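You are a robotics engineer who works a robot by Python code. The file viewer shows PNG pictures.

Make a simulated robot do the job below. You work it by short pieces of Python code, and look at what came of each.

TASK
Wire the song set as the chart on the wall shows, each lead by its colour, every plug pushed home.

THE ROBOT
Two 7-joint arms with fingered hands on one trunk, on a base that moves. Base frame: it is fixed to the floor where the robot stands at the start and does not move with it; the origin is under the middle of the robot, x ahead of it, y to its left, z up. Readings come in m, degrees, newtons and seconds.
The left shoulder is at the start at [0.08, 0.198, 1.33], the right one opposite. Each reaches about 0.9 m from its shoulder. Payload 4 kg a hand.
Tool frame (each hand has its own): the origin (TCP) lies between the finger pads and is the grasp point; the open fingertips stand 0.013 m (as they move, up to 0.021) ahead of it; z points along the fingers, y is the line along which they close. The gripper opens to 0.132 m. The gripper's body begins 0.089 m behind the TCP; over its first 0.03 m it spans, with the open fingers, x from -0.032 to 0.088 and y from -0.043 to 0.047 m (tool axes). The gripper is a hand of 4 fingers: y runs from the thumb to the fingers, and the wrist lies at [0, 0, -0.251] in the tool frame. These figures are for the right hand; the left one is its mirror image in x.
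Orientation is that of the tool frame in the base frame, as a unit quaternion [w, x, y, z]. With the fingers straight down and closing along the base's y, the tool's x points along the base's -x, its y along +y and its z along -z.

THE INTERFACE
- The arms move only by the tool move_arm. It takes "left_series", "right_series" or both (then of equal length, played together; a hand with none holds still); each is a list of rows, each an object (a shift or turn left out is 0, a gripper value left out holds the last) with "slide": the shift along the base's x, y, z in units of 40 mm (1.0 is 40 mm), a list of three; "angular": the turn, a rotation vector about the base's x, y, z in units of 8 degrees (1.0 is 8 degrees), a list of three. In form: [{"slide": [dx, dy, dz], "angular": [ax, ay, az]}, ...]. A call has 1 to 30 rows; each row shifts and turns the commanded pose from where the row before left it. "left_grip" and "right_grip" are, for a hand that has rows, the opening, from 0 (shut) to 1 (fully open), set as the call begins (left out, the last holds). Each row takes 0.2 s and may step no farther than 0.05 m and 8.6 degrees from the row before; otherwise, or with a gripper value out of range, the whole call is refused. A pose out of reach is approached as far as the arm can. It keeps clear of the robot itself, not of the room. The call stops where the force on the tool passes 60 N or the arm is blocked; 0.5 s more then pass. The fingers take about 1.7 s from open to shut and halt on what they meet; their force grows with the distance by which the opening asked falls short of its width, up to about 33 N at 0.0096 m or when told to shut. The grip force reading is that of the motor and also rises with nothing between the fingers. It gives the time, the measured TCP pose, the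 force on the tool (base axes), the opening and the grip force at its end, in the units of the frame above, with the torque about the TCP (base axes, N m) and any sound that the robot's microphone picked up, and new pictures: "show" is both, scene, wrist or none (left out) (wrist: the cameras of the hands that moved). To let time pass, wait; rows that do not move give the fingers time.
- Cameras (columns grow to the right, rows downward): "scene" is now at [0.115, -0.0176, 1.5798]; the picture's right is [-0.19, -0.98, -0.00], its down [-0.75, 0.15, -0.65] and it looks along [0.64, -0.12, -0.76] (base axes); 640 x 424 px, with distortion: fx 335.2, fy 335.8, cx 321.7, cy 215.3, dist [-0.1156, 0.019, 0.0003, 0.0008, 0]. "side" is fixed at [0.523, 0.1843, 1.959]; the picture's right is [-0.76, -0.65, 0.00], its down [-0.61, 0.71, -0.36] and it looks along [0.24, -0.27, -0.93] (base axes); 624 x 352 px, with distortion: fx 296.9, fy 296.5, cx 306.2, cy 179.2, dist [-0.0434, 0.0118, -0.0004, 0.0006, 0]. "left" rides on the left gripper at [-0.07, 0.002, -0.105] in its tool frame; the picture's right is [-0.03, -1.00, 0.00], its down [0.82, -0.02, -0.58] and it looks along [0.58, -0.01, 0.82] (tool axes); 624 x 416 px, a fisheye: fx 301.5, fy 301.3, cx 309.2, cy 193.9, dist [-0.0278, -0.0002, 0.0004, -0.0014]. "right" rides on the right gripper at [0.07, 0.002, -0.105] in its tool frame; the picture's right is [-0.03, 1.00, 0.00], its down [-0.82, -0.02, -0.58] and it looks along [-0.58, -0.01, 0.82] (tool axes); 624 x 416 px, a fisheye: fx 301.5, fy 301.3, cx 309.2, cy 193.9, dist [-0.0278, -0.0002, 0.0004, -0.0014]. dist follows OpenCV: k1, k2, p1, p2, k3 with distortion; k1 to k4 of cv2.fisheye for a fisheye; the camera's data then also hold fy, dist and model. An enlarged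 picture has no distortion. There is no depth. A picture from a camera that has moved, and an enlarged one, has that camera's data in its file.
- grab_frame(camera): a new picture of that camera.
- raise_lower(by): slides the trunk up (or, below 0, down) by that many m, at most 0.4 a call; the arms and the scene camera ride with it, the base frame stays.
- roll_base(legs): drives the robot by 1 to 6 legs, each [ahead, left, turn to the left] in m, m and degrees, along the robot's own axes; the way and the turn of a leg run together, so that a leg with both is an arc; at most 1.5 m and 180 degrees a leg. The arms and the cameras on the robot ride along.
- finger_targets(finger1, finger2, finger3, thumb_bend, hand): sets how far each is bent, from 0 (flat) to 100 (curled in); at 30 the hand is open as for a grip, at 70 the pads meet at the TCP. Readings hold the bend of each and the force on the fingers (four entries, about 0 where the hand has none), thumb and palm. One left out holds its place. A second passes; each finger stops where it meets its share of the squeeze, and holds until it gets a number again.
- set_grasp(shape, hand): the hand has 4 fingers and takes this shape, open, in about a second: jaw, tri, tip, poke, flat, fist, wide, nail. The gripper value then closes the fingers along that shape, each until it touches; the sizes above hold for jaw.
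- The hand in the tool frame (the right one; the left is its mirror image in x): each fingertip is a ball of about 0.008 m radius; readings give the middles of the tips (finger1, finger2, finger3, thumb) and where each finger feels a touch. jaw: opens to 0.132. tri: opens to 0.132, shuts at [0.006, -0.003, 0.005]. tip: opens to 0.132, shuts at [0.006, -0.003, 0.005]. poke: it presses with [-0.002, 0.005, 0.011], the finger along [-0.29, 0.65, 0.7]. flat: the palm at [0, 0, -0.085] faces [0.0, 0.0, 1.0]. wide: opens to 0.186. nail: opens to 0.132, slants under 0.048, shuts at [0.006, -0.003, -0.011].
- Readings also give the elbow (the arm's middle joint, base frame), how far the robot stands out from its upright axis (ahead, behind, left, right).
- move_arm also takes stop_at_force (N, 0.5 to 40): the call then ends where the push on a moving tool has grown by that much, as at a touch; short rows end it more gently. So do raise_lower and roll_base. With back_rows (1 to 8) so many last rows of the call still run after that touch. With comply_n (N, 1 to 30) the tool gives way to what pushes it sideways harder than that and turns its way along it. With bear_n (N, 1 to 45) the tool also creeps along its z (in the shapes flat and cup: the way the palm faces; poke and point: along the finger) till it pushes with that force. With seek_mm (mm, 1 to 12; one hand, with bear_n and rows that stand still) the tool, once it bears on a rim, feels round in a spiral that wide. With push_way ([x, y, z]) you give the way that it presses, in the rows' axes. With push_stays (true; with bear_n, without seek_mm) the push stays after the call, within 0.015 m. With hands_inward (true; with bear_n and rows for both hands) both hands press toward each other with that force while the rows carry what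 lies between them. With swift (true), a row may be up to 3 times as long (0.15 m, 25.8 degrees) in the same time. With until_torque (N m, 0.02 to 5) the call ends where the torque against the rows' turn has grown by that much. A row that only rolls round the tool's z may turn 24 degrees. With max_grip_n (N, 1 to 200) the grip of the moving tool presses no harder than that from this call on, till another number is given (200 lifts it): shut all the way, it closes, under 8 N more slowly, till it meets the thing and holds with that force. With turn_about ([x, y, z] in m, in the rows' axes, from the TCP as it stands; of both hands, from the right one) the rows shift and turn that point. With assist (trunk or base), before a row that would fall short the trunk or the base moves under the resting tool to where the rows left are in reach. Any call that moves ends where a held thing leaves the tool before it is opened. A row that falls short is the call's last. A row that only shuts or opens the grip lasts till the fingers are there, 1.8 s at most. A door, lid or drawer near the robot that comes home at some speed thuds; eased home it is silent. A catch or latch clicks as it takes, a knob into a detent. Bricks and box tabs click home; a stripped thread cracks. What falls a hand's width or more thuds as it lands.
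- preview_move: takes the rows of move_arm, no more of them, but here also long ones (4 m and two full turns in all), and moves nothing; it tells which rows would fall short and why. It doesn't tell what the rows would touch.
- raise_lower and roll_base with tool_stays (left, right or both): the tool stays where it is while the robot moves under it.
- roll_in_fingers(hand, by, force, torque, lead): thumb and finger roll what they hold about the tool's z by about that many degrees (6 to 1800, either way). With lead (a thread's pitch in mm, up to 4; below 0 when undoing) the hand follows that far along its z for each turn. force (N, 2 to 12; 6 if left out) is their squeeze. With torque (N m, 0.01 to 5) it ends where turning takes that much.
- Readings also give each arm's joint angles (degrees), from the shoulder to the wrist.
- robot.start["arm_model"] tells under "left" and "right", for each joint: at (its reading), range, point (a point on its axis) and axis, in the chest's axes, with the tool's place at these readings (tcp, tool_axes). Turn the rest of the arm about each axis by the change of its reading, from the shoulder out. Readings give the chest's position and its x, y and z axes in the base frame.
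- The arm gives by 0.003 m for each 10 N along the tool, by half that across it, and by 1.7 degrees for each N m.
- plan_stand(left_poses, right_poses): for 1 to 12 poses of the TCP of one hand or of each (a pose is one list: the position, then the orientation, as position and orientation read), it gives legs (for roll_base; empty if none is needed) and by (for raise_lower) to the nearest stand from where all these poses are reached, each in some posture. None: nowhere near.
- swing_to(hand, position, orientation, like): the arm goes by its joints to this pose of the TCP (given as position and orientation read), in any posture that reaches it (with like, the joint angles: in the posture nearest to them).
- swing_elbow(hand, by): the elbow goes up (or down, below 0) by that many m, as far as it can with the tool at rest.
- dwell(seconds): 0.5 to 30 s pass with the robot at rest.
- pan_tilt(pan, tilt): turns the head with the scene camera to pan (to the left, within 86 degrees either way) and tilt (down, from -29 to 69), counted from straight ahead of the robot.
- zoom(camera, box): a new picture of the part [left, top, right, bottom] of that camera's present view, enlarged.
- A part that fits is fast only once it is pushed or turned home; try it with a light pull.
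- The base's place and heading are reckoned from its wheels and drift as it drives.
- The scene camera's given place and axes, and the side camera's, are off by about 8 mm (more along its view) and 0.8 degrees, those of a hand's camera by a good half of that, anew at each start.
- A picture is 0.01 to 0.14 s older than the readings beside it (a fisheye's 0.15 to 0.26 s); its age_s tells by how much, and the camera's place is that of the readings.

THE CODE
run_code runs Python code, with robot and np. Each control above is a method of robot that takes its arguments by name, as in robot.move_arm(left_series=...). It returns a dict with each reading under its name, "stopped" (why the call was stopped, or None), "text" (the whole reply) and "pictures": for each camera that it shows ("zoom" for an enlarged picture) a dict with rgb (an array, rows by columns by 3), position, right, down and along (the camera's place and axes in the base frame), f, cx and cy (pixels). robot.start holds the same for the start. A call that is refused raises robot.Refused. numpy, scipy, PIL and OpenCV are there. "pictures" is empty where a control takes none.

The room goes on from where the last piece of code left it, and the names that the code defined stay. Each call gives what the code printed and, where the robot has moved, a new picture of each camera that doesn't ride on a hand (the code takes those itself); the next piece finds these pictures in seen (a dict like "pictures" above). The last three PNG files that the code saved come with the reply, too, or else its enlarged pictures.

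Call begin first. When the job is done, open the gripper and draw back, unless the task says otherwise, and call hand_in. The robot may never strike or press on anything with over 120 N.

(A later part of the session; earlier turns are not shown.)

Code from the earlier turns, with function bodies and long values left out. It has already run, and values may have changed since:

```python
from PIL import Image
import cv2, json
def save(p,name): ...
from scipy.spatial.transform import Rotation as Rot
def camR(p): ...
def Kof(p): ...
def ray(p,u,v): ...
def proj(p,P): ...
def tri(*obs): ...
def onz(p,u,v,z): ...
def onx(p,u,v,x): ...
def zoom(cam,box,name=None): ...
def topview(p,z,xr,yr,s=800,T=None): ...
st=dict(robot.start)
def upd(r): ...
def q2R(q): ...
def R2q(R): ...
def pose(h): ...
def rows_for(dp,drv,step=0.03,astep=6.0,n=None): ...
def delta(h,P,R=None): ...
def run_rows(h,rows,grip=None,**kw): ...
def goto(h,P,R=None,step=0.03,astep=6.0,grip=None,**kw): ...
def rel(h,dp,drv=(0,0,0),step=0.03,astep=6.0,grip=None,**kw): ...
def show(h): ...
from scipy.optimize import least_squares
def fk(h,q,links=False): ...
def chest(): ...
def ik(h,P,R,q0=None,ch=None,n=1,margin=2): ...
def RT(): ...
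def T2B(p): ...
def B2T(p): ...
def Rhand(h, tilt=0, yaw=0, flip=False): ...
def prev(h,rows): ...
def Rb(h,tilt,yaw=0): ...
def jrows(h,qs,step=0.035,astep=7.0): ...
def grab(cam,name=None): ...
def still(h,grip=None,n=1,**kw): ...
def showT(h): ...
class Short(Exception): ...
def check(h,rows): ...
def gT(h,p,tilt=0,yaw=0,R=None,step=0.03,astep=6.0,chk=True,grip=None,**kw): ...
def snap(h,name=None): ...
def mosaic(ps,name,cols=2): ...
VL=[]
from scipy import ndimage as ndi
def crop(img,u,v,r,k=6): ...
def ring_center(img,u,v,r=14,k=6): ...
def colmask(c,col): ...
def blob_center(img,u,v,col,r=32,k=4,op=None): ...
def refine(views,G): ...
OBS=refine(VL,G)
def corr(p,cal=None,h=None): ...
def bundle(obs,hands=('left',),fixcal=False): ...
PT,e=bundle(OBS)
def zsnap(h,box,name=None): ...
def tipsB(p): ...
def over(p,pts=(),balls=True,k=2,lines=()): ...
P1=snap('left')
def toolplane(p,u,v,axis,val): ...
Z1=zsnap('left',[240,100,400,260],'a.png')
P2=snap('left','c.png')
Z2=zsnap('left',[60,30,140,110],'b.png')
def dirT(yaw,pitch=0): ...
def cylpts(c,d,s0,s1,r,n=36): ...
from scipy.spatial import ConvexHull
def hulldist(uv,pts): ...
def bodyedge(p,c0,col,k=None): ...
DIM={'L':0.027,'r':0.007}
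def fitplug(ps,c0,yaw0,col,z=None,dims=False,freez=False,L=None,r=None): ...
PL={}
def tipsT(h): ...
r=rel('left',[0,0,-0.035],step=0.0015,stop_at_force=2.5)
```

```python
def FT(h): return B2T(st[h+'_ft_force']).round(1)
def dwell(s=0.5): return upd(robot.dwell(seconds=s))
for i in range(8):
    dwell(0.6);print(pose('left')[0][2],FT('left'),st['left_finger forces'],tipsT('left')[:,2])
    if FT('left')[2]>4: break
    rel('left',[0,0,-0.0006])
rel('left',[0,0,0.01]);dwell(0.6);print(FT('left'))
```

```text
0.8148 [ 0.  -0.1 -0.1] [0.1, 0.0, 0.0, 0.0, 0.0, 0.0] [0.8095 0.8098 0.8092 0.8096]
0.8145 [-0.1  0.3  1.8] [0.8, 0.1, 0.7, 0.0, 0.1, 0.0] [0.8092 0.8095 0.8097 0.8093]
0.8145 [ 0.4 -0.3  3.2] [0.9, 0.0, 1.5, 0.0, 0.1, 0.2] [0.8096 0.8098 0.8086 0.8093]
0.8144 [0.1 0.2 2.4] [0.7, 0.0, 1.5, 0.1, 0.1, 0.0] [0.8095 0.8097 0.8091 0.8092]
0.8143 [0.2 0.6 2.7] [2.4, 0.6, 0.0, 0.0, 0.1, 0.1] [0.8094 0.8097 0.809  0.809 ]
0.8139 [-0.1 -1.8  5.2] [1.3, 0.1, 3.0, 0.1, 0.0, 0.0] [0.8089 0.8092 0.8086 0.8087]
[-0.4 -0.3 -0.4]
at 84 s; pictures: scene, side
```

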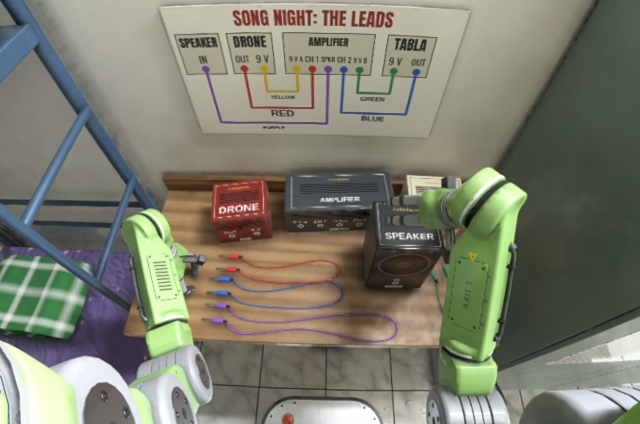

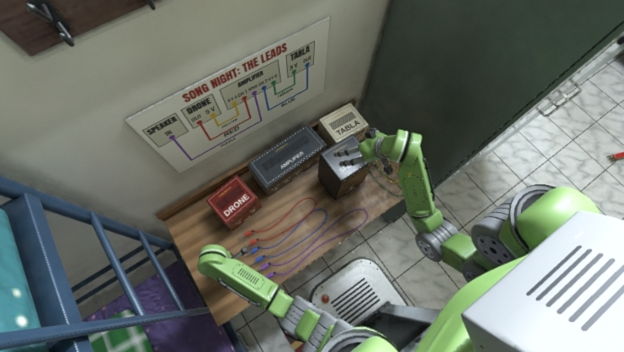

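```python
ZT=0.8146
def fingers(h,front=None,rear=None):
    a={}
    if front is not None: a.update(finger2=front,finger3=front)
    if rear is not None: a.update(finger1=rear,thumb_bend=rear)
    return upd(robot.finger_targets(hand=h,**a))
def settle(h,p,tilt=0,yaw=0,R=None,tol=0.0006,n=3):
    for i in range(n):
        dp,drv=delta(h,T2B(p),Rhand(h,tilt,yaw) if R is None else R)
        if np.linalg.norm(dp)<tol and np.linalg.norm(drv)<0.4: break
        run_rows(h,rows_for(dp,drv)+rows_for([0,0,0],[0,0,0],n=1))
gT('left',[0.70,0.47,0.86],0,90)
c=np.array([0.7315,0.3785,0.8075]);yaw=89.4
tcp=c-dirT(yaw)*0.021;tcp[0]+=0.0015
gT('left',[tcp[0],tcp[1],0.86],0,yaw)
fingers('left',63,54);print(st['left_fingertips'])
gT('left',[tcp[0],tcp[1],0.832],0,yaw,step=0.01);settle('left',[tcp[0],tcp[1],0.832],0,yaw);showT('left')
p=snap('left');Image.fromarray(over(p,[c,c+dirT(yaw)*0.0135,c+dirT(yaw)*0.0415])).save('a.png')
```

```text
[[-0.0179, 0.0338, 0.0053], [0.0179, 0.0192, 0.0052], [0.0179, -0.0195, 0.0065], [-0.0184, -0.0342, 0.0052]]
left pT [0.7312 0.3588 0.833 ] zT [ 0.0019 -0.004  -1.    ] xT [ 0.012   0.9999 -0.004 ] FT [-0.6  0.4 -0.2] w 0.0533 q [6.2, 8.8, 6.4, 82.9, 138.6, 121.3, 131.9] chest 1.395
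at 90 s; pictures: scene, side, a.png
```

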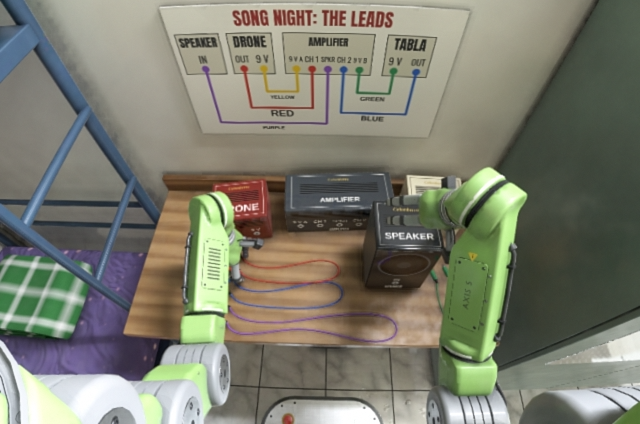

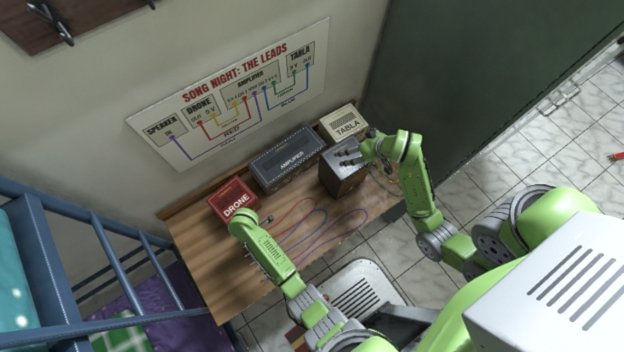

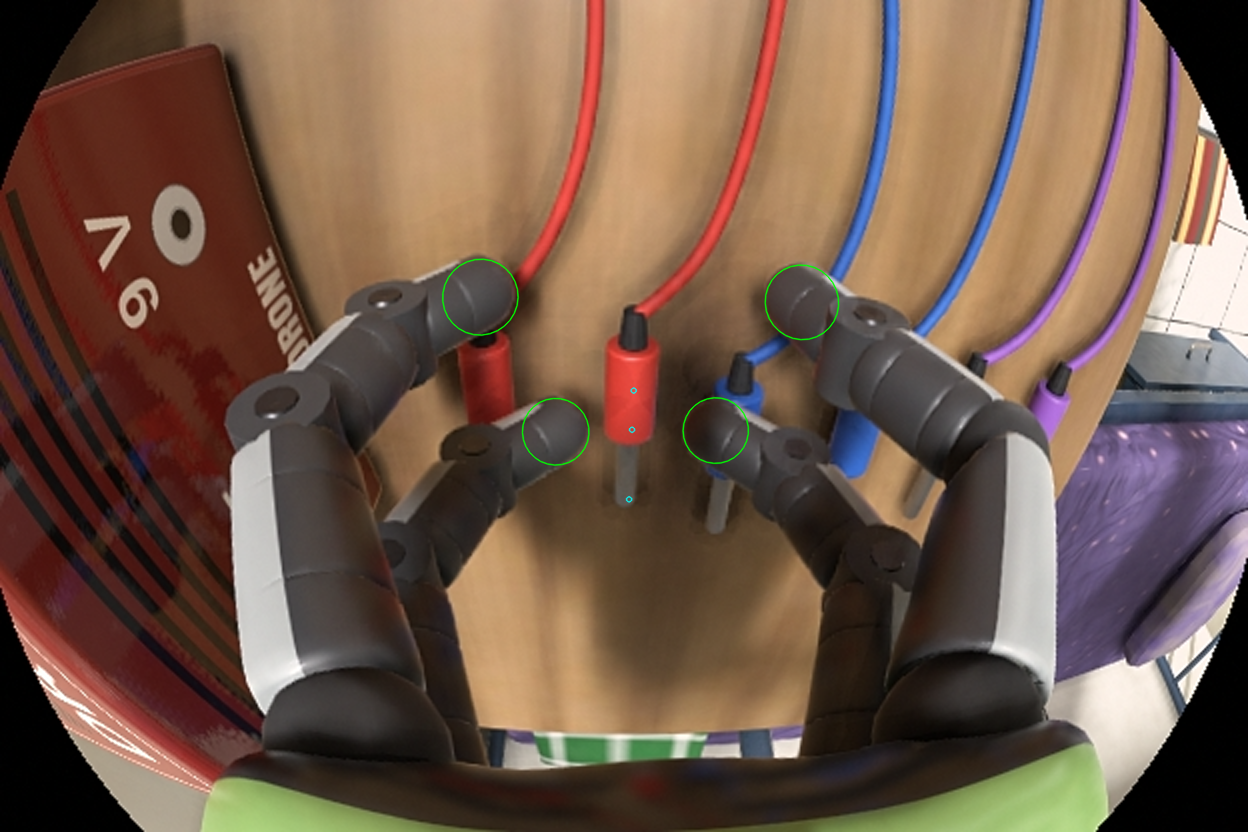

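```python
rel('left',T2B([0.0025,-0.001,0]))
r=rel('left',[0,0,ZT+0.0003-pose('left')[0][2]],step=0.002,stop_at_force=4);dwell();showT('left');print(st['left_finger forces'],tipsT('left'))
p=snap('left');Image.fromarray(over(p,[c,c+dirT(yaw)*0.0135,c+dirT(yaw)*0.0415])).save('a.png')
```

```text
left pT [0.7334 0.3578 0.8146] zT [ 0.0016 -0.0012 -1.    ] xT [ 0.012   0.9999 -0.0012] FT [-0.4  0.3  0.9] w 0.0533 q [6.0, 10.4, 4.5, 80.1, 141.2, 116.4, 134.7] chest 1.395
[0.1, 0.4, 0.0, 0.1, 0.0, 0.1] [[0.767  0.3395 0.8094]
 [0.753  0.3754 0.8098]
 [0.7143 0.3756 0.8093]
 [0.699  0.3398 0.8094]]
at 94 s; pictures: scene, side, a.png
```

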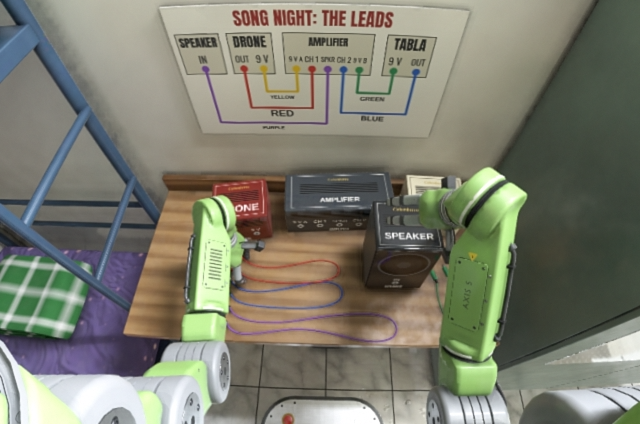

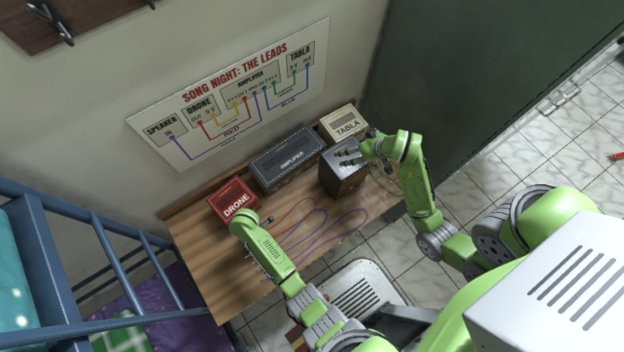

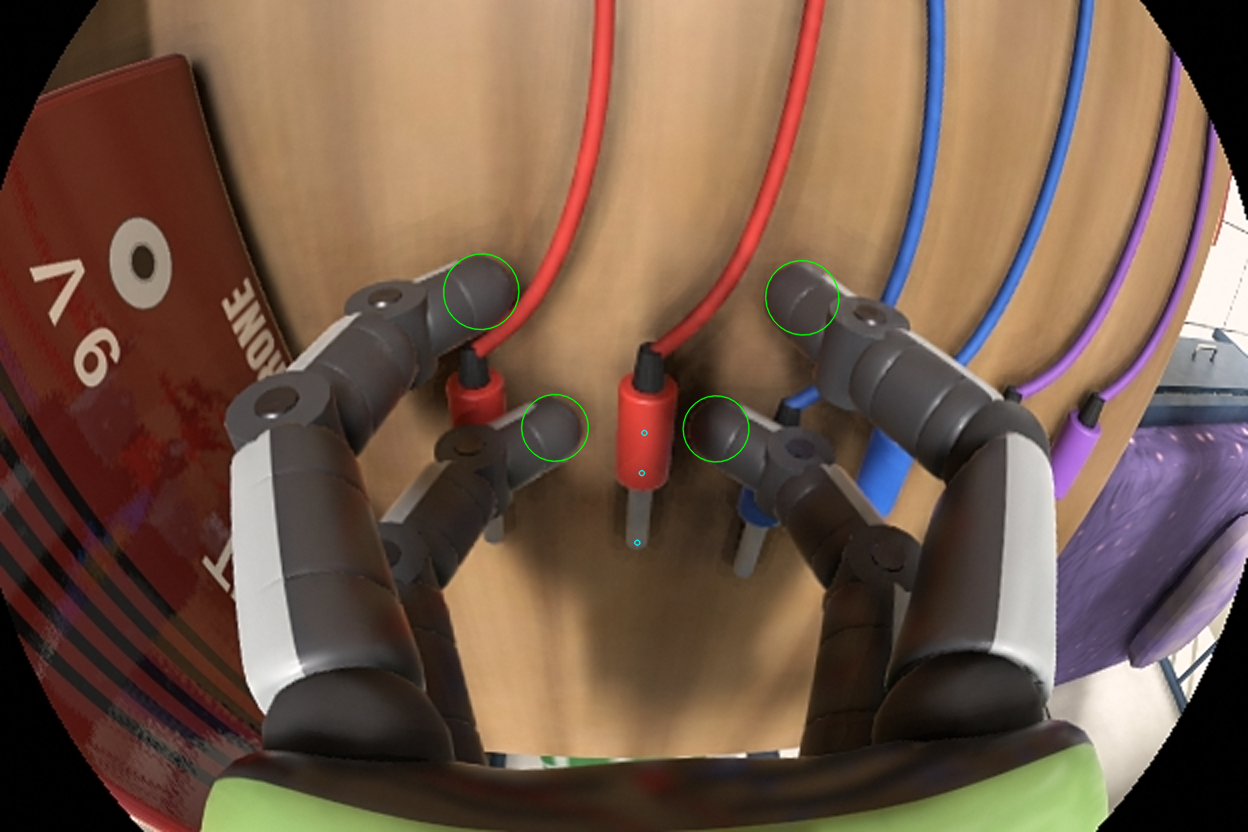

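```python
def fstat(h): print('bend',st[h+'_bend'],'ff',st[h+'_finger forces'],'gf',st[h+'_grasp_force'],'tips',st[h+'_fingertips'],'F',FT(h))
r=fingers('left',front=80);fstat('left');dwell();fstat('left');print([l for l in r['text'].split('\n') if 'touch' in l])
BOX=[255,160,385,290]
Za=zsnap('left',BOX);showT('left')
rel('left',[0,0,0.016],step=0.004);dwell();fstat('left');showT('left')
Zb=zsnap('left',BOX)
mosaic([over(Za,k=1),over(Zb,k=1)],'a.png')
```

```text
bend [54.0, 64.0, 73.0, 54.0] ff [0.0, 10.3, 9.7, 0.0, 0.0, 0.1] gf 10.5 tips [[-0.0179, 0.0338, 0.0053], [0.0181, 0.0181, 0.0053], [0.0179, -0.004, 0.0], [-0.0184, -0.0342, 0.0052]] F [ 0.1  0.8 -0.2]
bend [54.0, 64.0, 73.0, 54.0] ff [0.1, 10.3, 9.9, 0.0, 0.0, 0.1] gf 10.8 tips [[-0.0179, 0.0338, 0.0053], [0.0181, 0.0181, 0.0053], [0.0179, -0.004, 0.0], [-0.0184, -0.0342, 0.0052]] F [-0.5  0.3  0.3]
['left_touch: [-, [0.019, 0.0127, 0.0061], [0.0169, 0.0, 0.0059], -]']
left pT [0.7337 0.3578 0.8144] zT [ 0.0019 -0.004  -1.    ] xT [ 0.012   0.9999 -0.004 ] FT [-0.5  0.3  0.3] w 0.0533 q [6.1, 10.4, 4.5, 80.1, 141.3, 116.3, 134.7] chest 1.395
bend [54.0, 64.0, 73.0, 54.0] ff [0.0, 10.0, 9.8, 0.1, 0.0, 0.0] gf 10.2 tips [[-0.0179, 0.0338, 0.0053], [0.0181, 0.0181, 0.0053], [0.0179, -0.004, 0.0], [-0.0184, -0.0342, 0.0052]] F [-0.8  0.9 -1.1]
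left pT [0.7349 0.3569 0.8309] zT [ 0.0019 -0.004  -1.    ] xT [ 0.012   0.9999 -0.004 ] FT [-0.8  0.9 -1.1] w 0.0533 q [6.0, 9.6, 6.3, 82.0, 138.9, 120.7, 132.4] chest 1.395
at 97 s; pictures: scene, side, a.png
```

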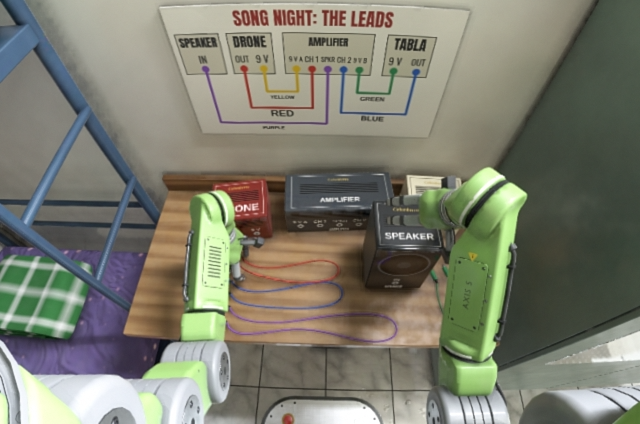

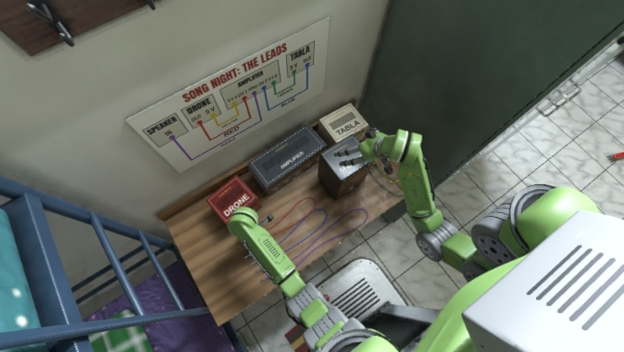

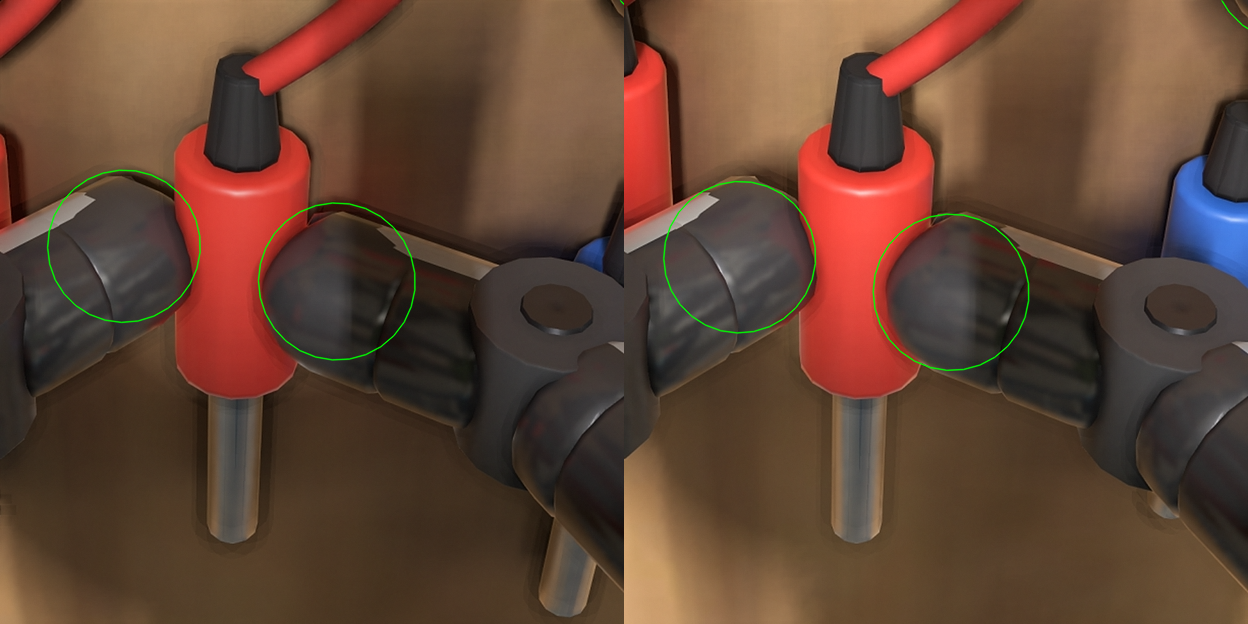

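```python
for p in(Za,Zb):
    P,R=p['pose'];print(R.T@(p['position']-P),R.T@p['along'],p['f'],p['cx'],p['cy'])
rel('left',[0,0,-0.0155],step=0.003,stop_at_force=4)
fingers('left',front=62);fstat('left');showT('left')
p=snap('left');cc,yy=fitplug([p],[0.738,0.378,0.8075],90,'red')
tcp=cc-dirT(yy)*0.021
settle('left',[tcp[0],tcp[1],ZT+0.0007],0,yy,tol=0.0004);showT('left')
for b in(66,70,76):
    fingers('left',front=b);fstat('left')
dwell();Za=zsnap('left',BOX);mosaic([over(Za,k=1)],'a.png',1)
```

```text
[-0.0699  0.0024 -0.1053] [ 0.579  -0.016   0.8152] 1366.6 258.1 158.9
[-0.0714  0.0013 -0.1053] [ 0.5788 -0.0152  0.8153] 1366.6 258.1 158.9
bend [54.0, 63.0, 62.0, 54.0] ff [0.1, 0.0, 0.3, 0.0, 0.0, 0.1] gf 0.2 tips [[-0.0179, 0.0338, 0.0053], [0.018, 0.0194, 0.0043], [0.0181, -0.0221, 0.0028], [-0.0184, -0.0342, 0.0052]] F [ 0.9 -0.1 -0.5]
left pT [0.7326 0.3571 0.8147] zT [ 0.0019 -0.004  -1.    ] xT [ 0.012   0.9999 -0.004 ] FT [ 0.9 -0.1 -0.5] w 0.0536 q [6.1, 10.1, 4.6, 80.2, 141.2, 116.5, 134.7] chest 1.395
red c [0.7366 0.3803 0.8075] yaw 88.1 L 0.0270 r 0.0070 rms mm 0.60
left pT [0.7366 0.3595 0.8162] zT [ 0.0009  0.0044 -1.    ] xT [0.0376 0.9993 0.0044] FT [-0.5  0.1  0.4] w 0.0536 q [6.0, 10.9, 4.6, 79.3, 140.9, 116.3, 133.3] chest 1.395
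bend [54.0, 66.0, 66.0, 54.0] ff [0.0, 0.1, 0.2, 0.0, 0.0, 0.1] gf 0.0 tips [[-0.0179, 0.0338, 0.0053], [0.0184, 0.0153, 0.006], [0.0175, -0.0155, 0.0062], [-0.0184, -0.0342, 0.0052]] F [0.1 0.2 0.2]
bend [54.0, 67.0, 67.0, 54.0] ff [0.0, 10.2, 10.6, 0.1, 0.0, 0.1] gf 10.0 tips [[-0.0179, 0.0338, 0.0053], [0.0185, 0.0122, 0.0071], [0.0179, -0.0118, 0.0073], [-0.0184, -0.0342, 0.0052]] F [-0.4 -0.4  2.1]
bend [54.0, 67.0, 67.0, 54.0] ff [0.0, 7.6, 7.2, 0.0, 0.0, 0.0] gf 7.2 tips [[-0.0179, 0.0338, 0.0053], [0.0173, 0.0124, 0.0063], [0.0181, -0.0124, 0.0062], [-0.0184, -0.0342, 0.0052]] F [0.4 0.8 0.7]
at 105 s; pictures: scene, side, a.png
```

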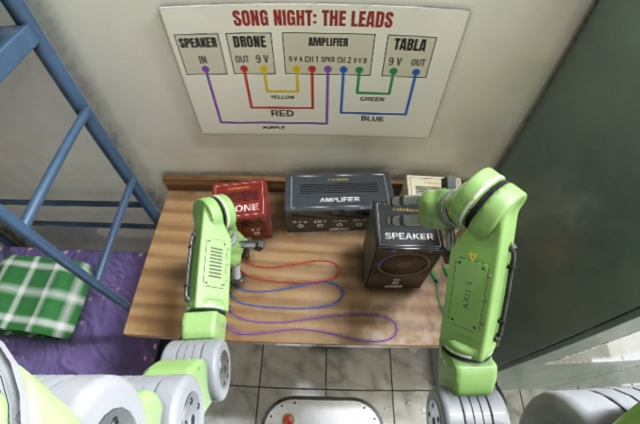

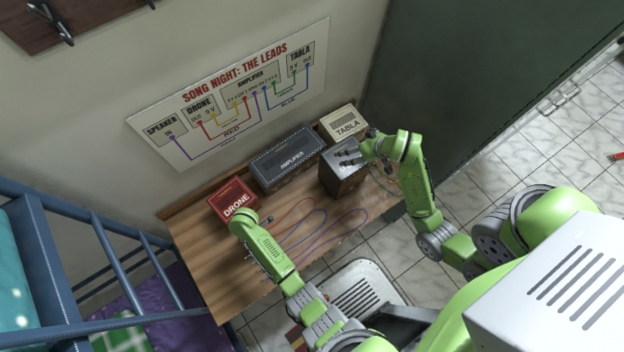

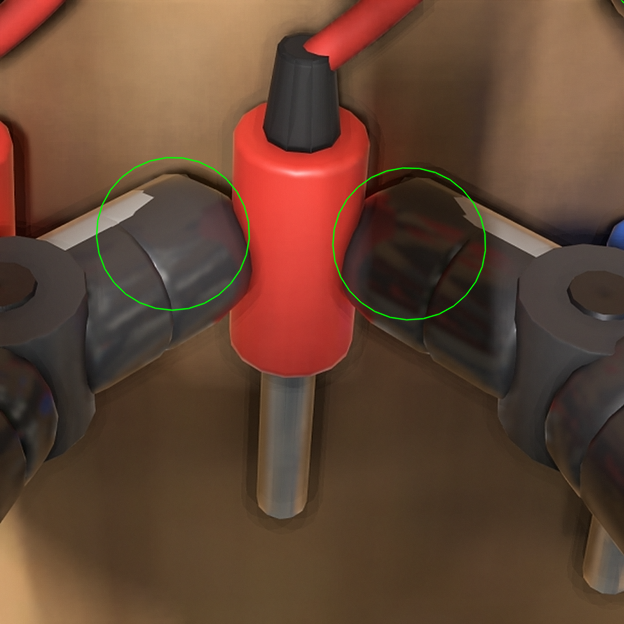

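```python
def mount(ps):
    t=np.array([p['pose'][1].T@(p['position']-p['pose'][0]) for p in ps]);Rs=Rot.from_matrix([p['pose'][1].T@camR(p) for p in ps])
    print(t*1e3);return np.median(t,0),Rs.mean().as_matrix()
MNT={'left':mount(VL+[P1,P2,Z1,Z2,Za,Zb])};print(MNT)
def toolpose(p):
    t,Rm=MNT[p['hand']];R=Rot.from_matrix(camR(p)@Rm.T).as_matrix();return p['position']-R@t,R
def tipsB(p):
    P,R=toolpose(p);return P+p['tips']@R.T
def intool(p):
    q=dict(p);t,Rm=MNT[p['hand']];q['position']=t;q['right'],q['down'],q['along']=Rm.T;return corr(q)
rel('left',[0,0,0.03],step=0.005);dwell();fstat('left');showT('left')
for i in range(3):
    dwell();p=snap('left');print(B2T(p['pose'][0]),B2T(toolpose(p)[0]),st['chest position'],st['robot x, y, heading'])
Zb=zsnap('left',BOX);mosaic([over(Za,k=1),over(Zb,k=1)],'a.png')
```

```text
[[ -68.1845    1.2931 -104.3543]
 [ -69.4652    1.8917 -104.4384]
 [ -69.9381   -0.0065 -104.7607]
 [ -69.4957    0.9152 -105.2612]
 [ -67.6632    0.5892 -105.0014]
 [ -71.0921    1.8909 -104.5941]
 [ -69.3009    0.7365 -104.7425]
 [ -69.819     2.4795 -103.7349]
 [ -69.819     2.4795 -103.7349]
 [ -69.819     2.4795 -103.7349]
 [ -69.0097    1.7653 -104.8038]
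 [ -71.3616    1.3315 -105.3123]]
{'left': (array([-0.0697,  0.0015, -0.1047]), array([[-0.0257,  0.8159,  0.5776],
       [-0.9997, -0.0208, -0.015 ],
       [-0.0002, -0.5778,  0.8162]]))}
bend [54.0, 67.0, 67.0, 54.0] ff [0.0, 7.0, 7.0, 0.0, 0.0, 0.0] gf 6.8 tips [[-0.0179, 0.0338, 0.0053], [0.0173, 0.0124, 0.0063], [0.0181, -0.0124, 0.0062], [-0.0184, -0.0342, 0.0052]] F [ 0.   0.2 -0.8]
left pT [0.7352 0.3592 0.8456] zT [ 0.0009  0.0044 -1.    ] xT [0.0364 0.9993 0.0044] FT [ 0.   0.2 -0.8] w 0.0536 q [6.0, 9.0, 8.1, 83.0, 136.2, 124.4, 128.6] chest 1.395
[0.7351 0.3592 0.8455] [0.7359 0.3592 0.8455] [0.2627, 0.0522, 1.3951] [0.2601, 0.0532, -15.3]
[0.7351 0.3592 0.8455] [0.7359 0.3592 0.8455] [0.2627, 0.0522, 1.3951] [0.2601, 0.0532, -15.3]
[0.7351 0.3592 0.8455] [0.7359 0.3592 0.8455] [0.2627, 0.0522, 1.3951] [0.2601, 0.0532, -15.3]
at 108 s; pictures: scene, side, a.png
```

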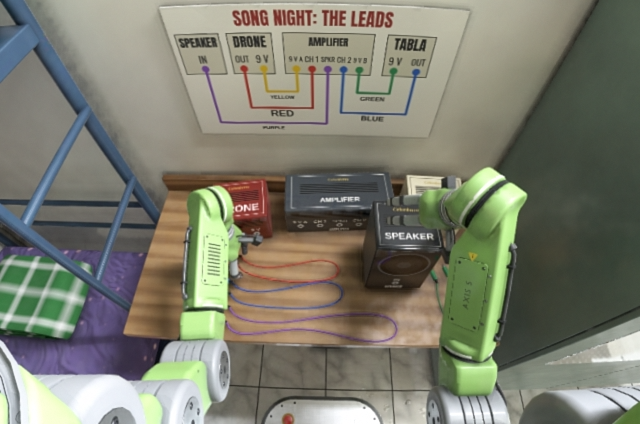

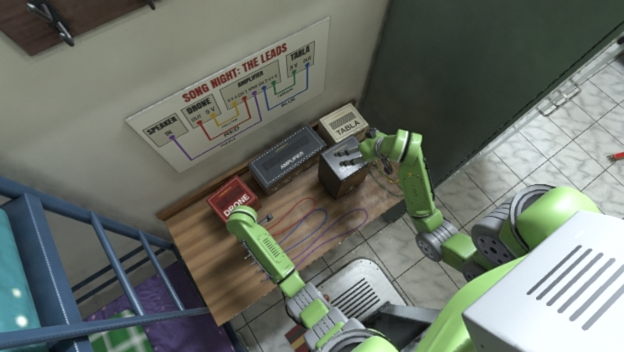

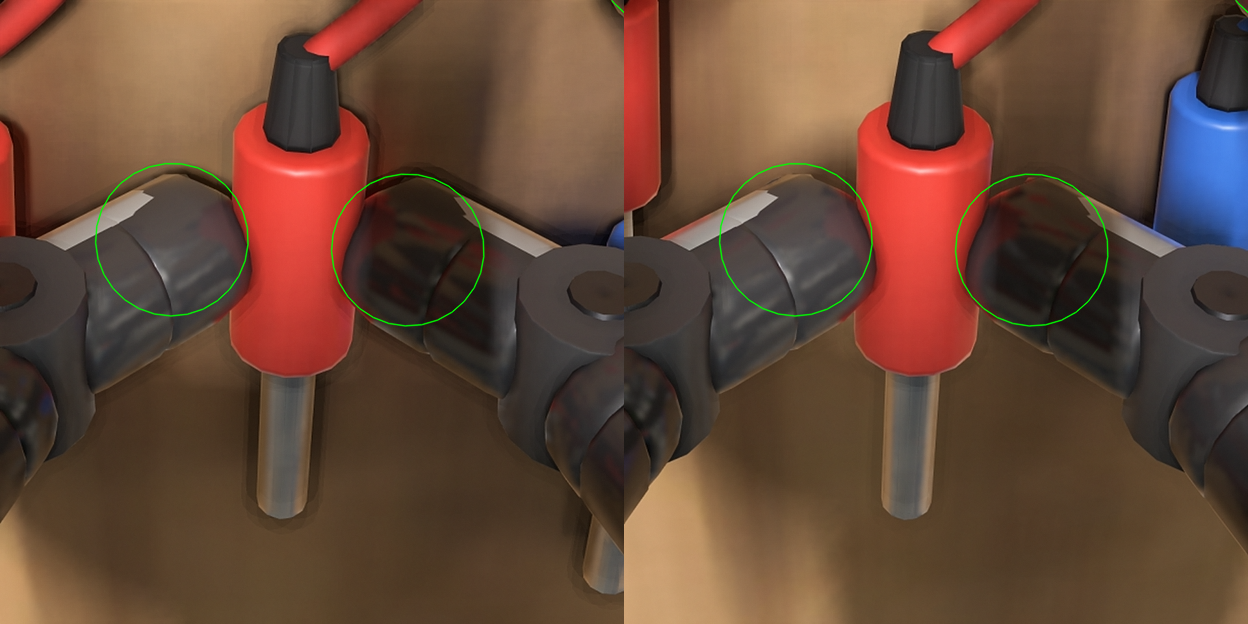

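```python
def tpl(p,u,v,z):
    o,d=ray(intool(p),u,v);return o+d*(z-o[2])/d[2]
zp=0.0082
for n,uv in dict(tip=(282,505),shoulder=(291,335),rear=(302,137),relief=(303,47)).items(): print(n,tpl(Zb,*uv,zp))
def drawplug(p,im,tip,d,pin=0.028,L=0.026,rb=0.0067,rp=0.003):
    q=intool(p)
    for s,r in((0,rp),(-pin,rb),(-pin-L,rb)):
        uv=proj(q,cylpts(np.array(tip),d,s,s,r)[:36]);cv2.polylines(im,[np.round(uv*16).astype(np.int32)],True,(0,255,255),1,cv2.LINE_AA,4)
    return im
tip=tpl(Zb,282,503,zp);d=tip-tpl(Zb,302,137,zp);d/=np.linalg.norm(d);print(tip,d)
im1=drawplug(Zb,np.array(Zb['rgb']).astype(np.uint8),tip,d)
HP={'tip':tip,'d':d}
def Rfor(h,yaw,pitch=0):
    R=Rhand(h,0,yaw);a=R@HP['d'];b=T2B(dirT(yaw,pitch));ax=np.cross(a,b);s=np.linalg.norm(ax)
    return Rot.from_rotvec(ax/max(s,1e-9)*np.arcsin(s)).as_matrix()@R
def tcpfor(h,tipT,yaw):
    R=Rfor(h,yaw);return np.array(tipT)-B2T(R@HP['tip']),R
def tipT(h):
    P,R=pose(h);return B2T(P+R@HP['tip'])
YAW={'a':3.05,'d':8.45}
S=PT['aCH1'].copy();S[2]=0.8385;ya=YAW['a']
gT('left',[0.73,0.35,0.89],0,88,step=0.015)
gT('left',[0.74,0.22,0.89],0,25,step=0.015,astep=5)
t,R=tcpfor('left',S-dirT(ya)*0.03,ya);gT('left',t+[0,0,0.01],R=R,step=0.015,astep=5)
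t,R=tcpfor('left',S-dirT(ya)*0.012,ya);gT('left',t,R=R,step=0.006);dwell();showT('left');print(tipT('left'),S);fstat('left')
Zc=zsnap('left',[255,180,385,310]);p=snap('left')
mosaic([im1,drawplug(Zc,over(Zc,[S],k=1),HP['tip'],HP['d']),p],'a.png')
```

```text
tip [ 0.061  -0.0006  0.0082]
shoulder [ 0.0324 -0.0007  0.0082]
rear [ 0.0054 -0.0009  0.0082]
relief [-0.0052 -0.0006  0.0082]
[ 0.0606 -0.0005  0.0082] [1.     0.0061 0.    ]
left pT [0.7882 0.1359 0.847 ] zT [ 0.0003 -0.002  -1.    ] xT [0.9981 0.0614 0.0002] FT [-0.2 -1.1 -0.5] w 0.0536 q [-20.7, 25.6, 6.6, 60.7, 142.9, 113.3, 77.4] chest 1.395
[0.8486 0.1402 0.8388] [0.8583 0.1372 0.8385]
bend [54.0, 67.0, 67.0, 54.0] ff [0.0, 6.7, 6.7, 0.0, 0.1, 0.0] gf 6.6 tips [[-0.0179, 0.0338, 0.0053], [0.0173, 0.0124, 0.0063], [0.0181, -0.0124, 0.0062], [-0.0184, -0.0342, 0.0052]] F [-0.2 -1.1 -0.5]
at 117 s; pictures: scene, side, a.png
```

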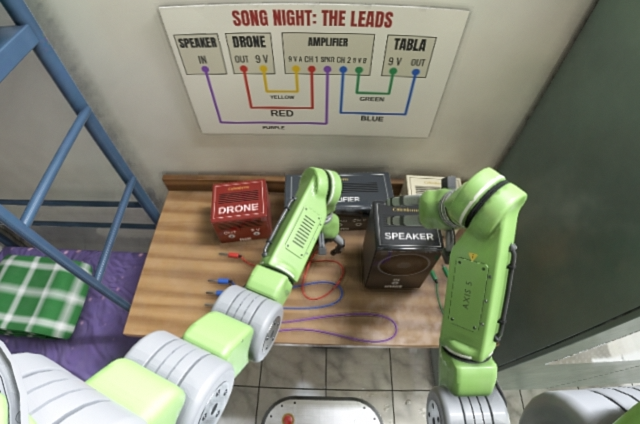

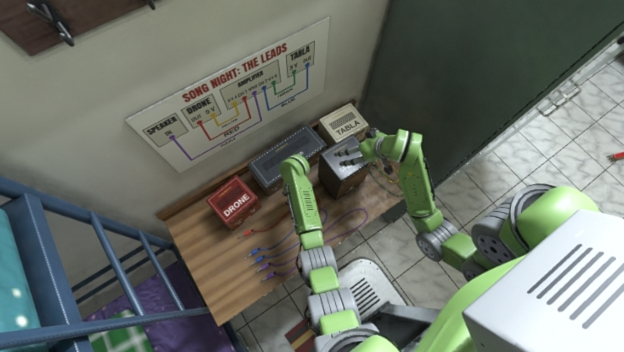

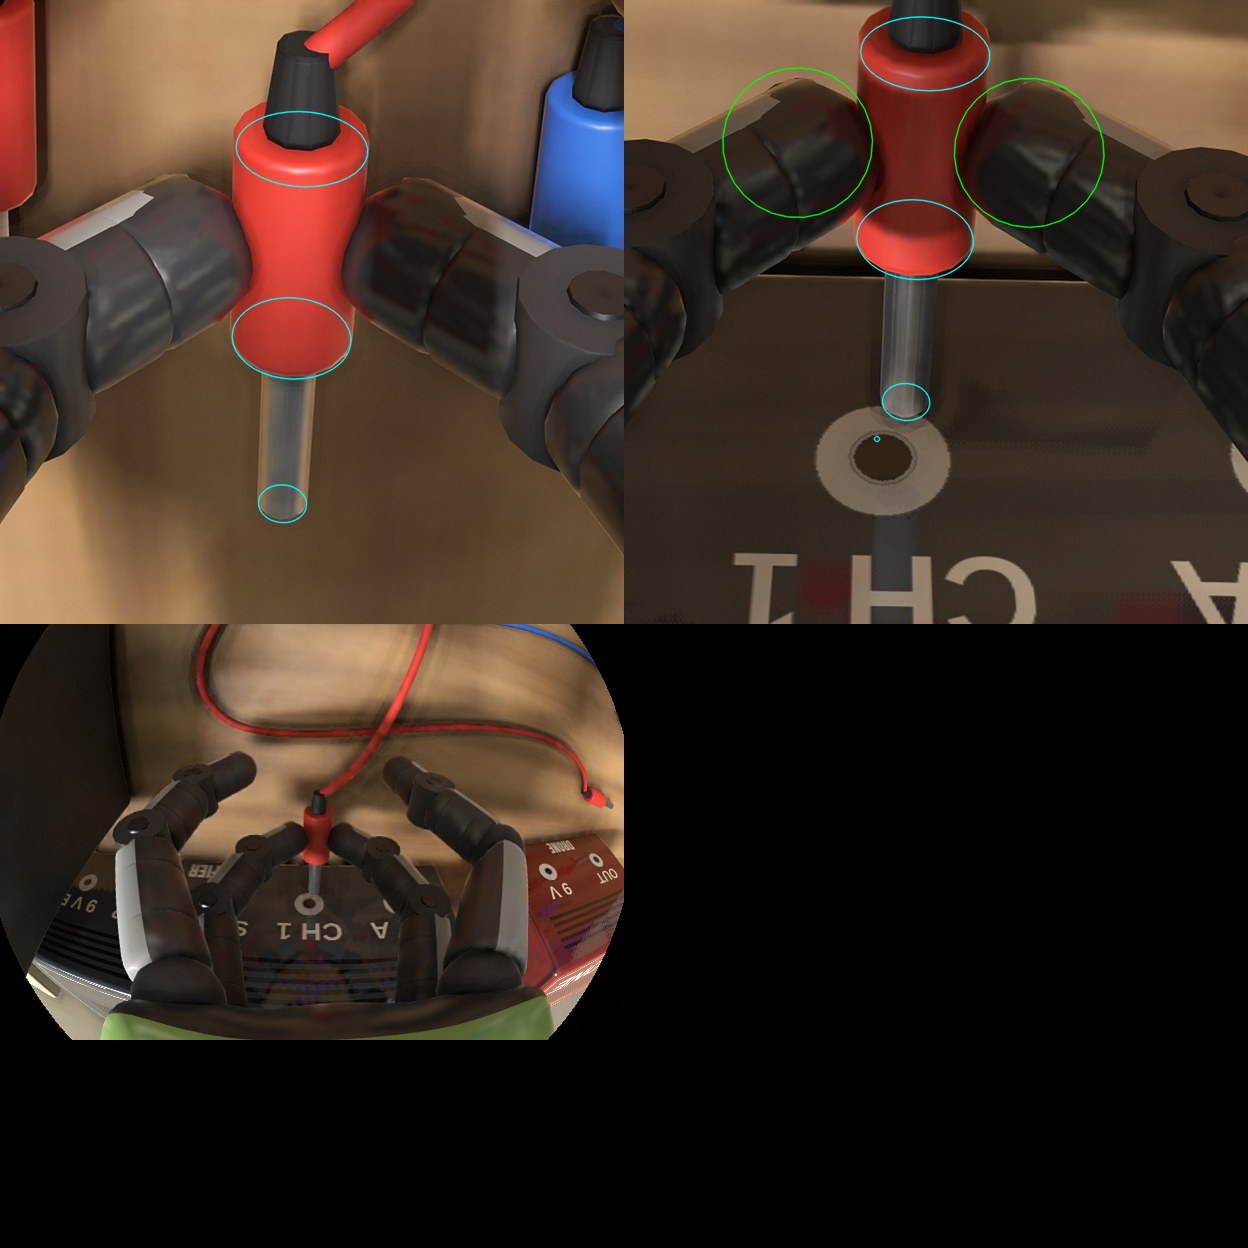

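```python
def onplaneT(p,u,v,P0,yaw):
    o,d=ray(corr(p),u,v);o=B2T(o);d=B2T(d);n=dirT(yaw);return o+d*((np.array(P0)-o)@n)/(d@n)
for uv in[(259,457),(259,277),(192,460),(326,460),(259,406),(259,515),(230,457),(289,457)]: print(uv,onplaneT(Zc,*uv,S,ya))
for uv in[(269,320),(195,250),(330,392),(290,8),(624,600)]: print(uv,onplaneT(Z2,*uv,PT['d9V'],8.45))
OBS+=[(p,'aCH1',ring_center(p['rgb'],309,280,r=20)),(p,'d9V',ring_center(p['rgb'],548,247)),(p,'dOUT',ring_center(p['rgb'],596,236)),(p,'a9VB',ring_center(p['rgb'],88,258)),
 (P2,'d9V',ring_center(P2['rgb'],82,66,r=24)),(P1,'d9V',ring_center(P1['rgb'],111,95,r=24))]
print([o[2] for o in OBS[-6:]])
PT2,e=bundle(OBS);print(e[-6:])
for n,x in PT2.items(): print(n,x)
```

```text
(259, 457) [0.8583 0.138  0.8415]
(259, 277) [0.8583 0.1379 0.8082]
(192, 460) [0.8587 0.1293 0.8422]
(326, 460) [0.8578 0.1468 0.8417]
(259, 406) [0.8583 0.138  0.833 ]
(259, 515) [0.8583 0.1381 0.8504]
(230, 457) [0.8585 0.1342 0.8416]
(289, 457) [0.858  0.142  0.8414]
(269, 320) [0.8287 0.3141 0.8385]
(195, 250) [0.8298 0.3064 0.8425]
(330, 392) [0.8274 0.323  0.8361]
(290, 8) [0.8339 0.2788 0.8052]
(624, 600) [0.8211 0.3654 0.7992]
[array([309.2722, 276.9868]), array([547.6678, 247.3508]), array([595.7267, 235.6079]), array([ 87.7242, 258.0912]), array([81.8683, 65.5341]), array([111.1423,  94.8295])]
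rms px 0.3720997893754795 max 1.670199482920225
left cal mm [-3.4068 -3.2267 -1.6885] deg [ 0.0152 -0.1644  0.1579] sd [0.5777 0.9613 1.1837] [0.1468 0.1154 0.0825]
[[-0.3689  0.4262]
 [-0.174  -0.874 ]
 [-0.784  -0.446 ]
 [ 0.0721 -0.4237]
 [ 0.1423  0.3063]
 [-0.6897 -0.6286]]
a9VA [0.8558 0.1922 0.8376]
a9VB [ 0.8684 -0.0273  0.8385]
aCH1 [0.8574 0.1379 0.8381]
aCH2 [0.8646 0.0279 0.8381]
aSPKR [0.8622 0.082  0.8375]
blue1 [0.7015 0.3915 0.8067]
blue2 [0.6633 0.3916 0.8071]
d9V [0.8282 0.3138 0.838 ]
dOUT [0.8181 0.3829 0.8376]
purple1 [0.6289 0.388  0.8082]
purple2 [0.5904 0.3898 0.8085]
red1 [0.7691 0.3769 0.8068]
red2 [0.7308 0.3783 0.8065]
at 117 s; pictures: none, as the robot has not moved
```

```python
ZB=[275,215,355,295]
def sockfit(p,guess):
    # black hole centre near the guess
    img=np.asarray(p['rgb']).astype(float);g=cv2.GaussianBlur(img.mean(2),(0,0),1.5);return g
def mv(h,fwd=0,lat=0,up=0,yaw=0,step=0.002,**kw):
    return rel(h,T2B(dirT(yaw)*fwd+dirT(yaw+90)*lat+[0,0,up]),step=step,**kw)
s=tpl(Zc,259,457,0.007);print(s,HP['tip'])
lat=-(s[1]-(HP['tip'][1]+HP['d'][1]*(s[0]-HP['tip'][0])));print(lat)
mv('left',0,lat,0.001,ya);mv('left',0.007,0,0,ya,step=0.001,stop_at_force=2.5);dwell();showT('left');print(tipT('left'))
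Zd=zsnap('left',ZB);mosaic([drawplug(Zd,over(Zd,[S],k=1,balls=False),HP['tip'],HP['d'])],'a.png',1)
```

```text
[0.0672 0.0019 0.007 ] [ 0.0606 -0.0005  0.0082]
-0.0024529652282811914
left pT [0.7922 0.1332 0.8491] zT [ 0.0003 -0.002  -1.    ] xT [0.9981 0.0614 0.0002] FT [-0.1 -0.1 -0.1] w 0.0536 q [-20.7, 27.2, 6.0, 59.1, 143.3, 112.6, 77.8] chest 1.395
[0.8527 0.1374 0.8409]
at 120 s; pictures: scene, side, a.png
```

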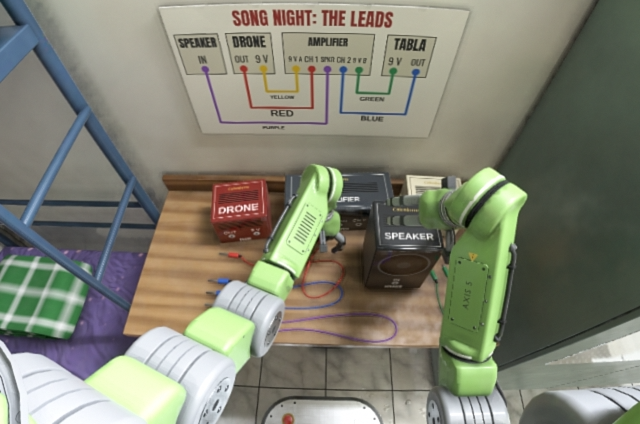

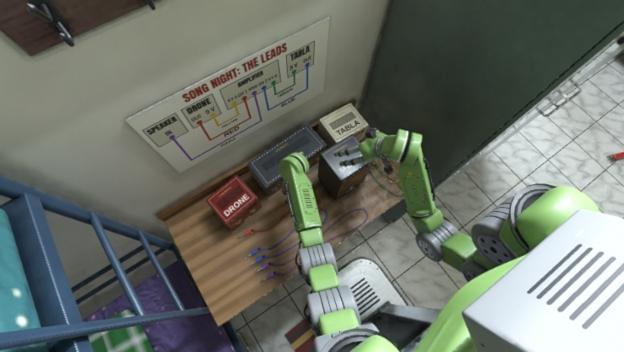

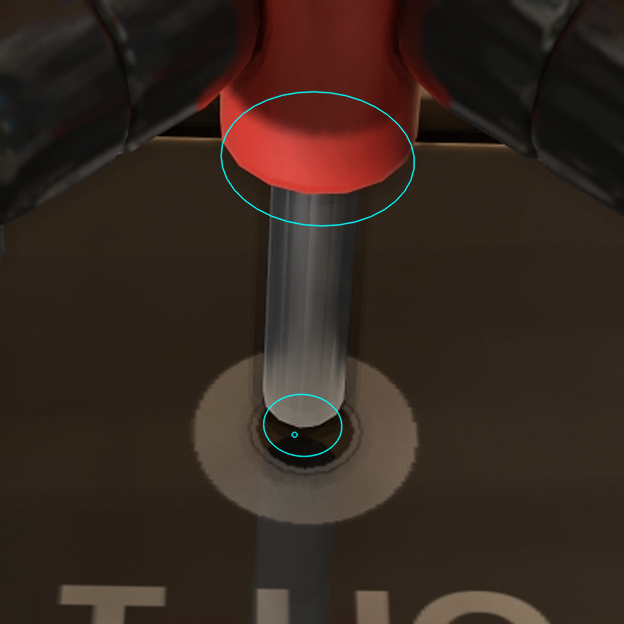

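```python
zp=0.0086;tip=tpl(Zb,282,503,zp);d=tip-tpl(Zb,302,137,zp);d/=np.linalg.norm(d);HP={'tip':tip,'d':d};print(HP)
for i in range(3):
    r=mv('left',0.005,0,0,ya,step=0.001,stop_at_force=3);dwell();print(tipT('left'),FT('left'),st['left_finger forces'])
    if r['stopped']: break
Zd=zsnap('left',ZB);mosaic([drawplug(Zd,over(Zd,[S],k=1,balls=False),HP['tip'],HP['d'])],'a.png',1)
```

```text
{'tip': array([ 0.0584, -0.0007,  0.0086]), 'd': array([1.    , 0.0048, 0.    ])}
[0.8569 0.1383 0.8412] [0.2 0.7 0.2] [0.0, 6.6, 6.6, 0.1, 0.0, 0.0]
[0.862  0.1394 0.8406] [ 0.1 -0.1  0.3] [0.1, 6.6, 6.6, 0.0, 0.1, 0.1]
STOPPED: stopped in row 5 (left hand): the force on the tool changed by as much as was asked; the commanded pose now lies on the row's line, as far along as the tool got
[0.8652 0.1378 0.8398] [-0.5 -0.  -1.1] [0.0, 6.5, 6.9, 0.0, 0.0, 0.1]
at 126 s; pictures: scene, side, a.png
```

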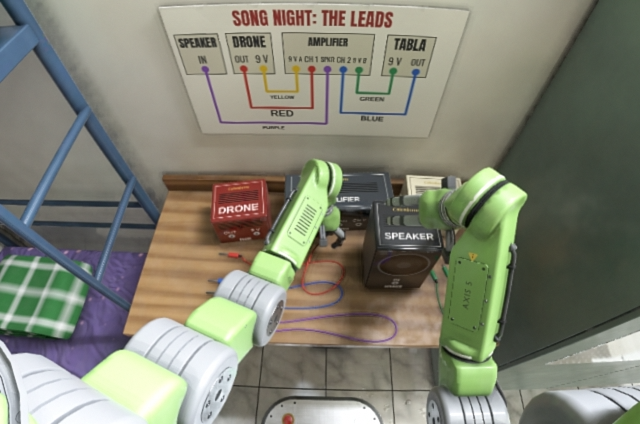

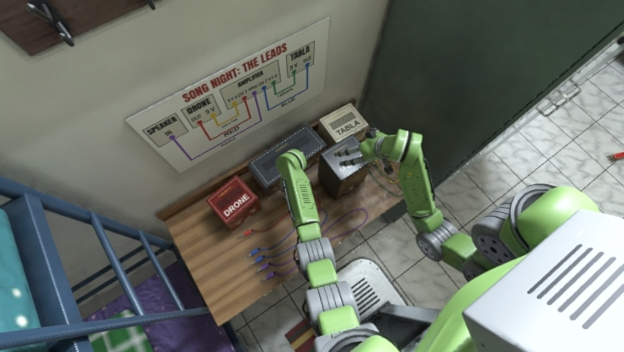

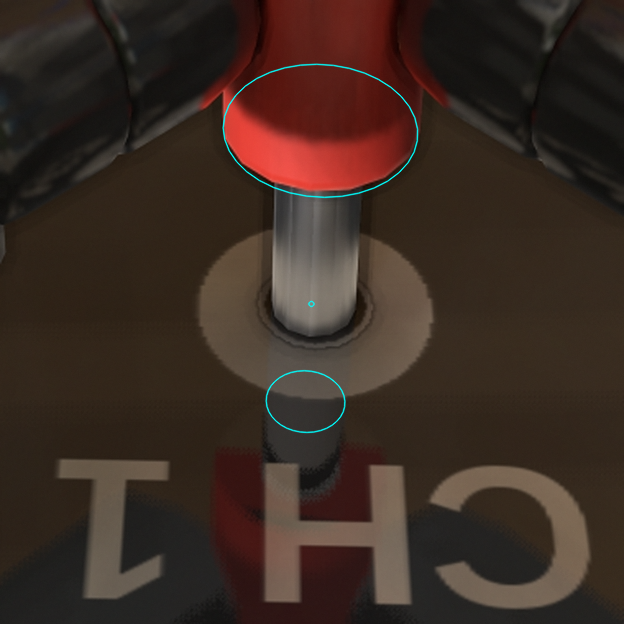

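```python
def sounds(r): 
    s=[l for l in r['text'].split('\n') if any(w in l.lower() for w in('sound','click','thud','crack','heard'))]
    if s: print('   ',s)
mv('left',0,0.0004,0,ya)
for i in range(5):
    r=mv('left',0.004,0,0,ya,step=0.001,stop_at_force=8);sounds(r);r2=dwell();sounds(r2);print(tipT('left'),FT('left'),st['left_finger forces'])
    if r['stopped'] or FT('left')[0]<-8: break
Zd=zsnap('left',[265,180,365,280]);mosaic([drawplug(Zd,over(Zd,[S],k=1,balls=False),HP['tip'],HP['d']),snap('left')],'a.png',2)
```

```text
[0.8671 0.1393 0.8405] [-2.9 -1.   0.1] [0.1, 7.2, 6.6, 0.0, 0.0, 0.0]
[0.8716 0.14   0.8407] [-4.1 -1.2  0.5] [0.1, 7.3, 6.4, 0.0, 0.0, 0.0]
[0.8733 0.1394 0.8393] [-7.5 -2.4  1.7] [0.0, 7.8, 6.8, 0.1, 0.1, 0.0]
[0.8781 0.139  0.8412] [-9.  -1.4  3.5] [0.0, 7.9, 7.3, 0.1, 0.0, 0.0]
at 133 s; pictures: scene, side, a.png
```

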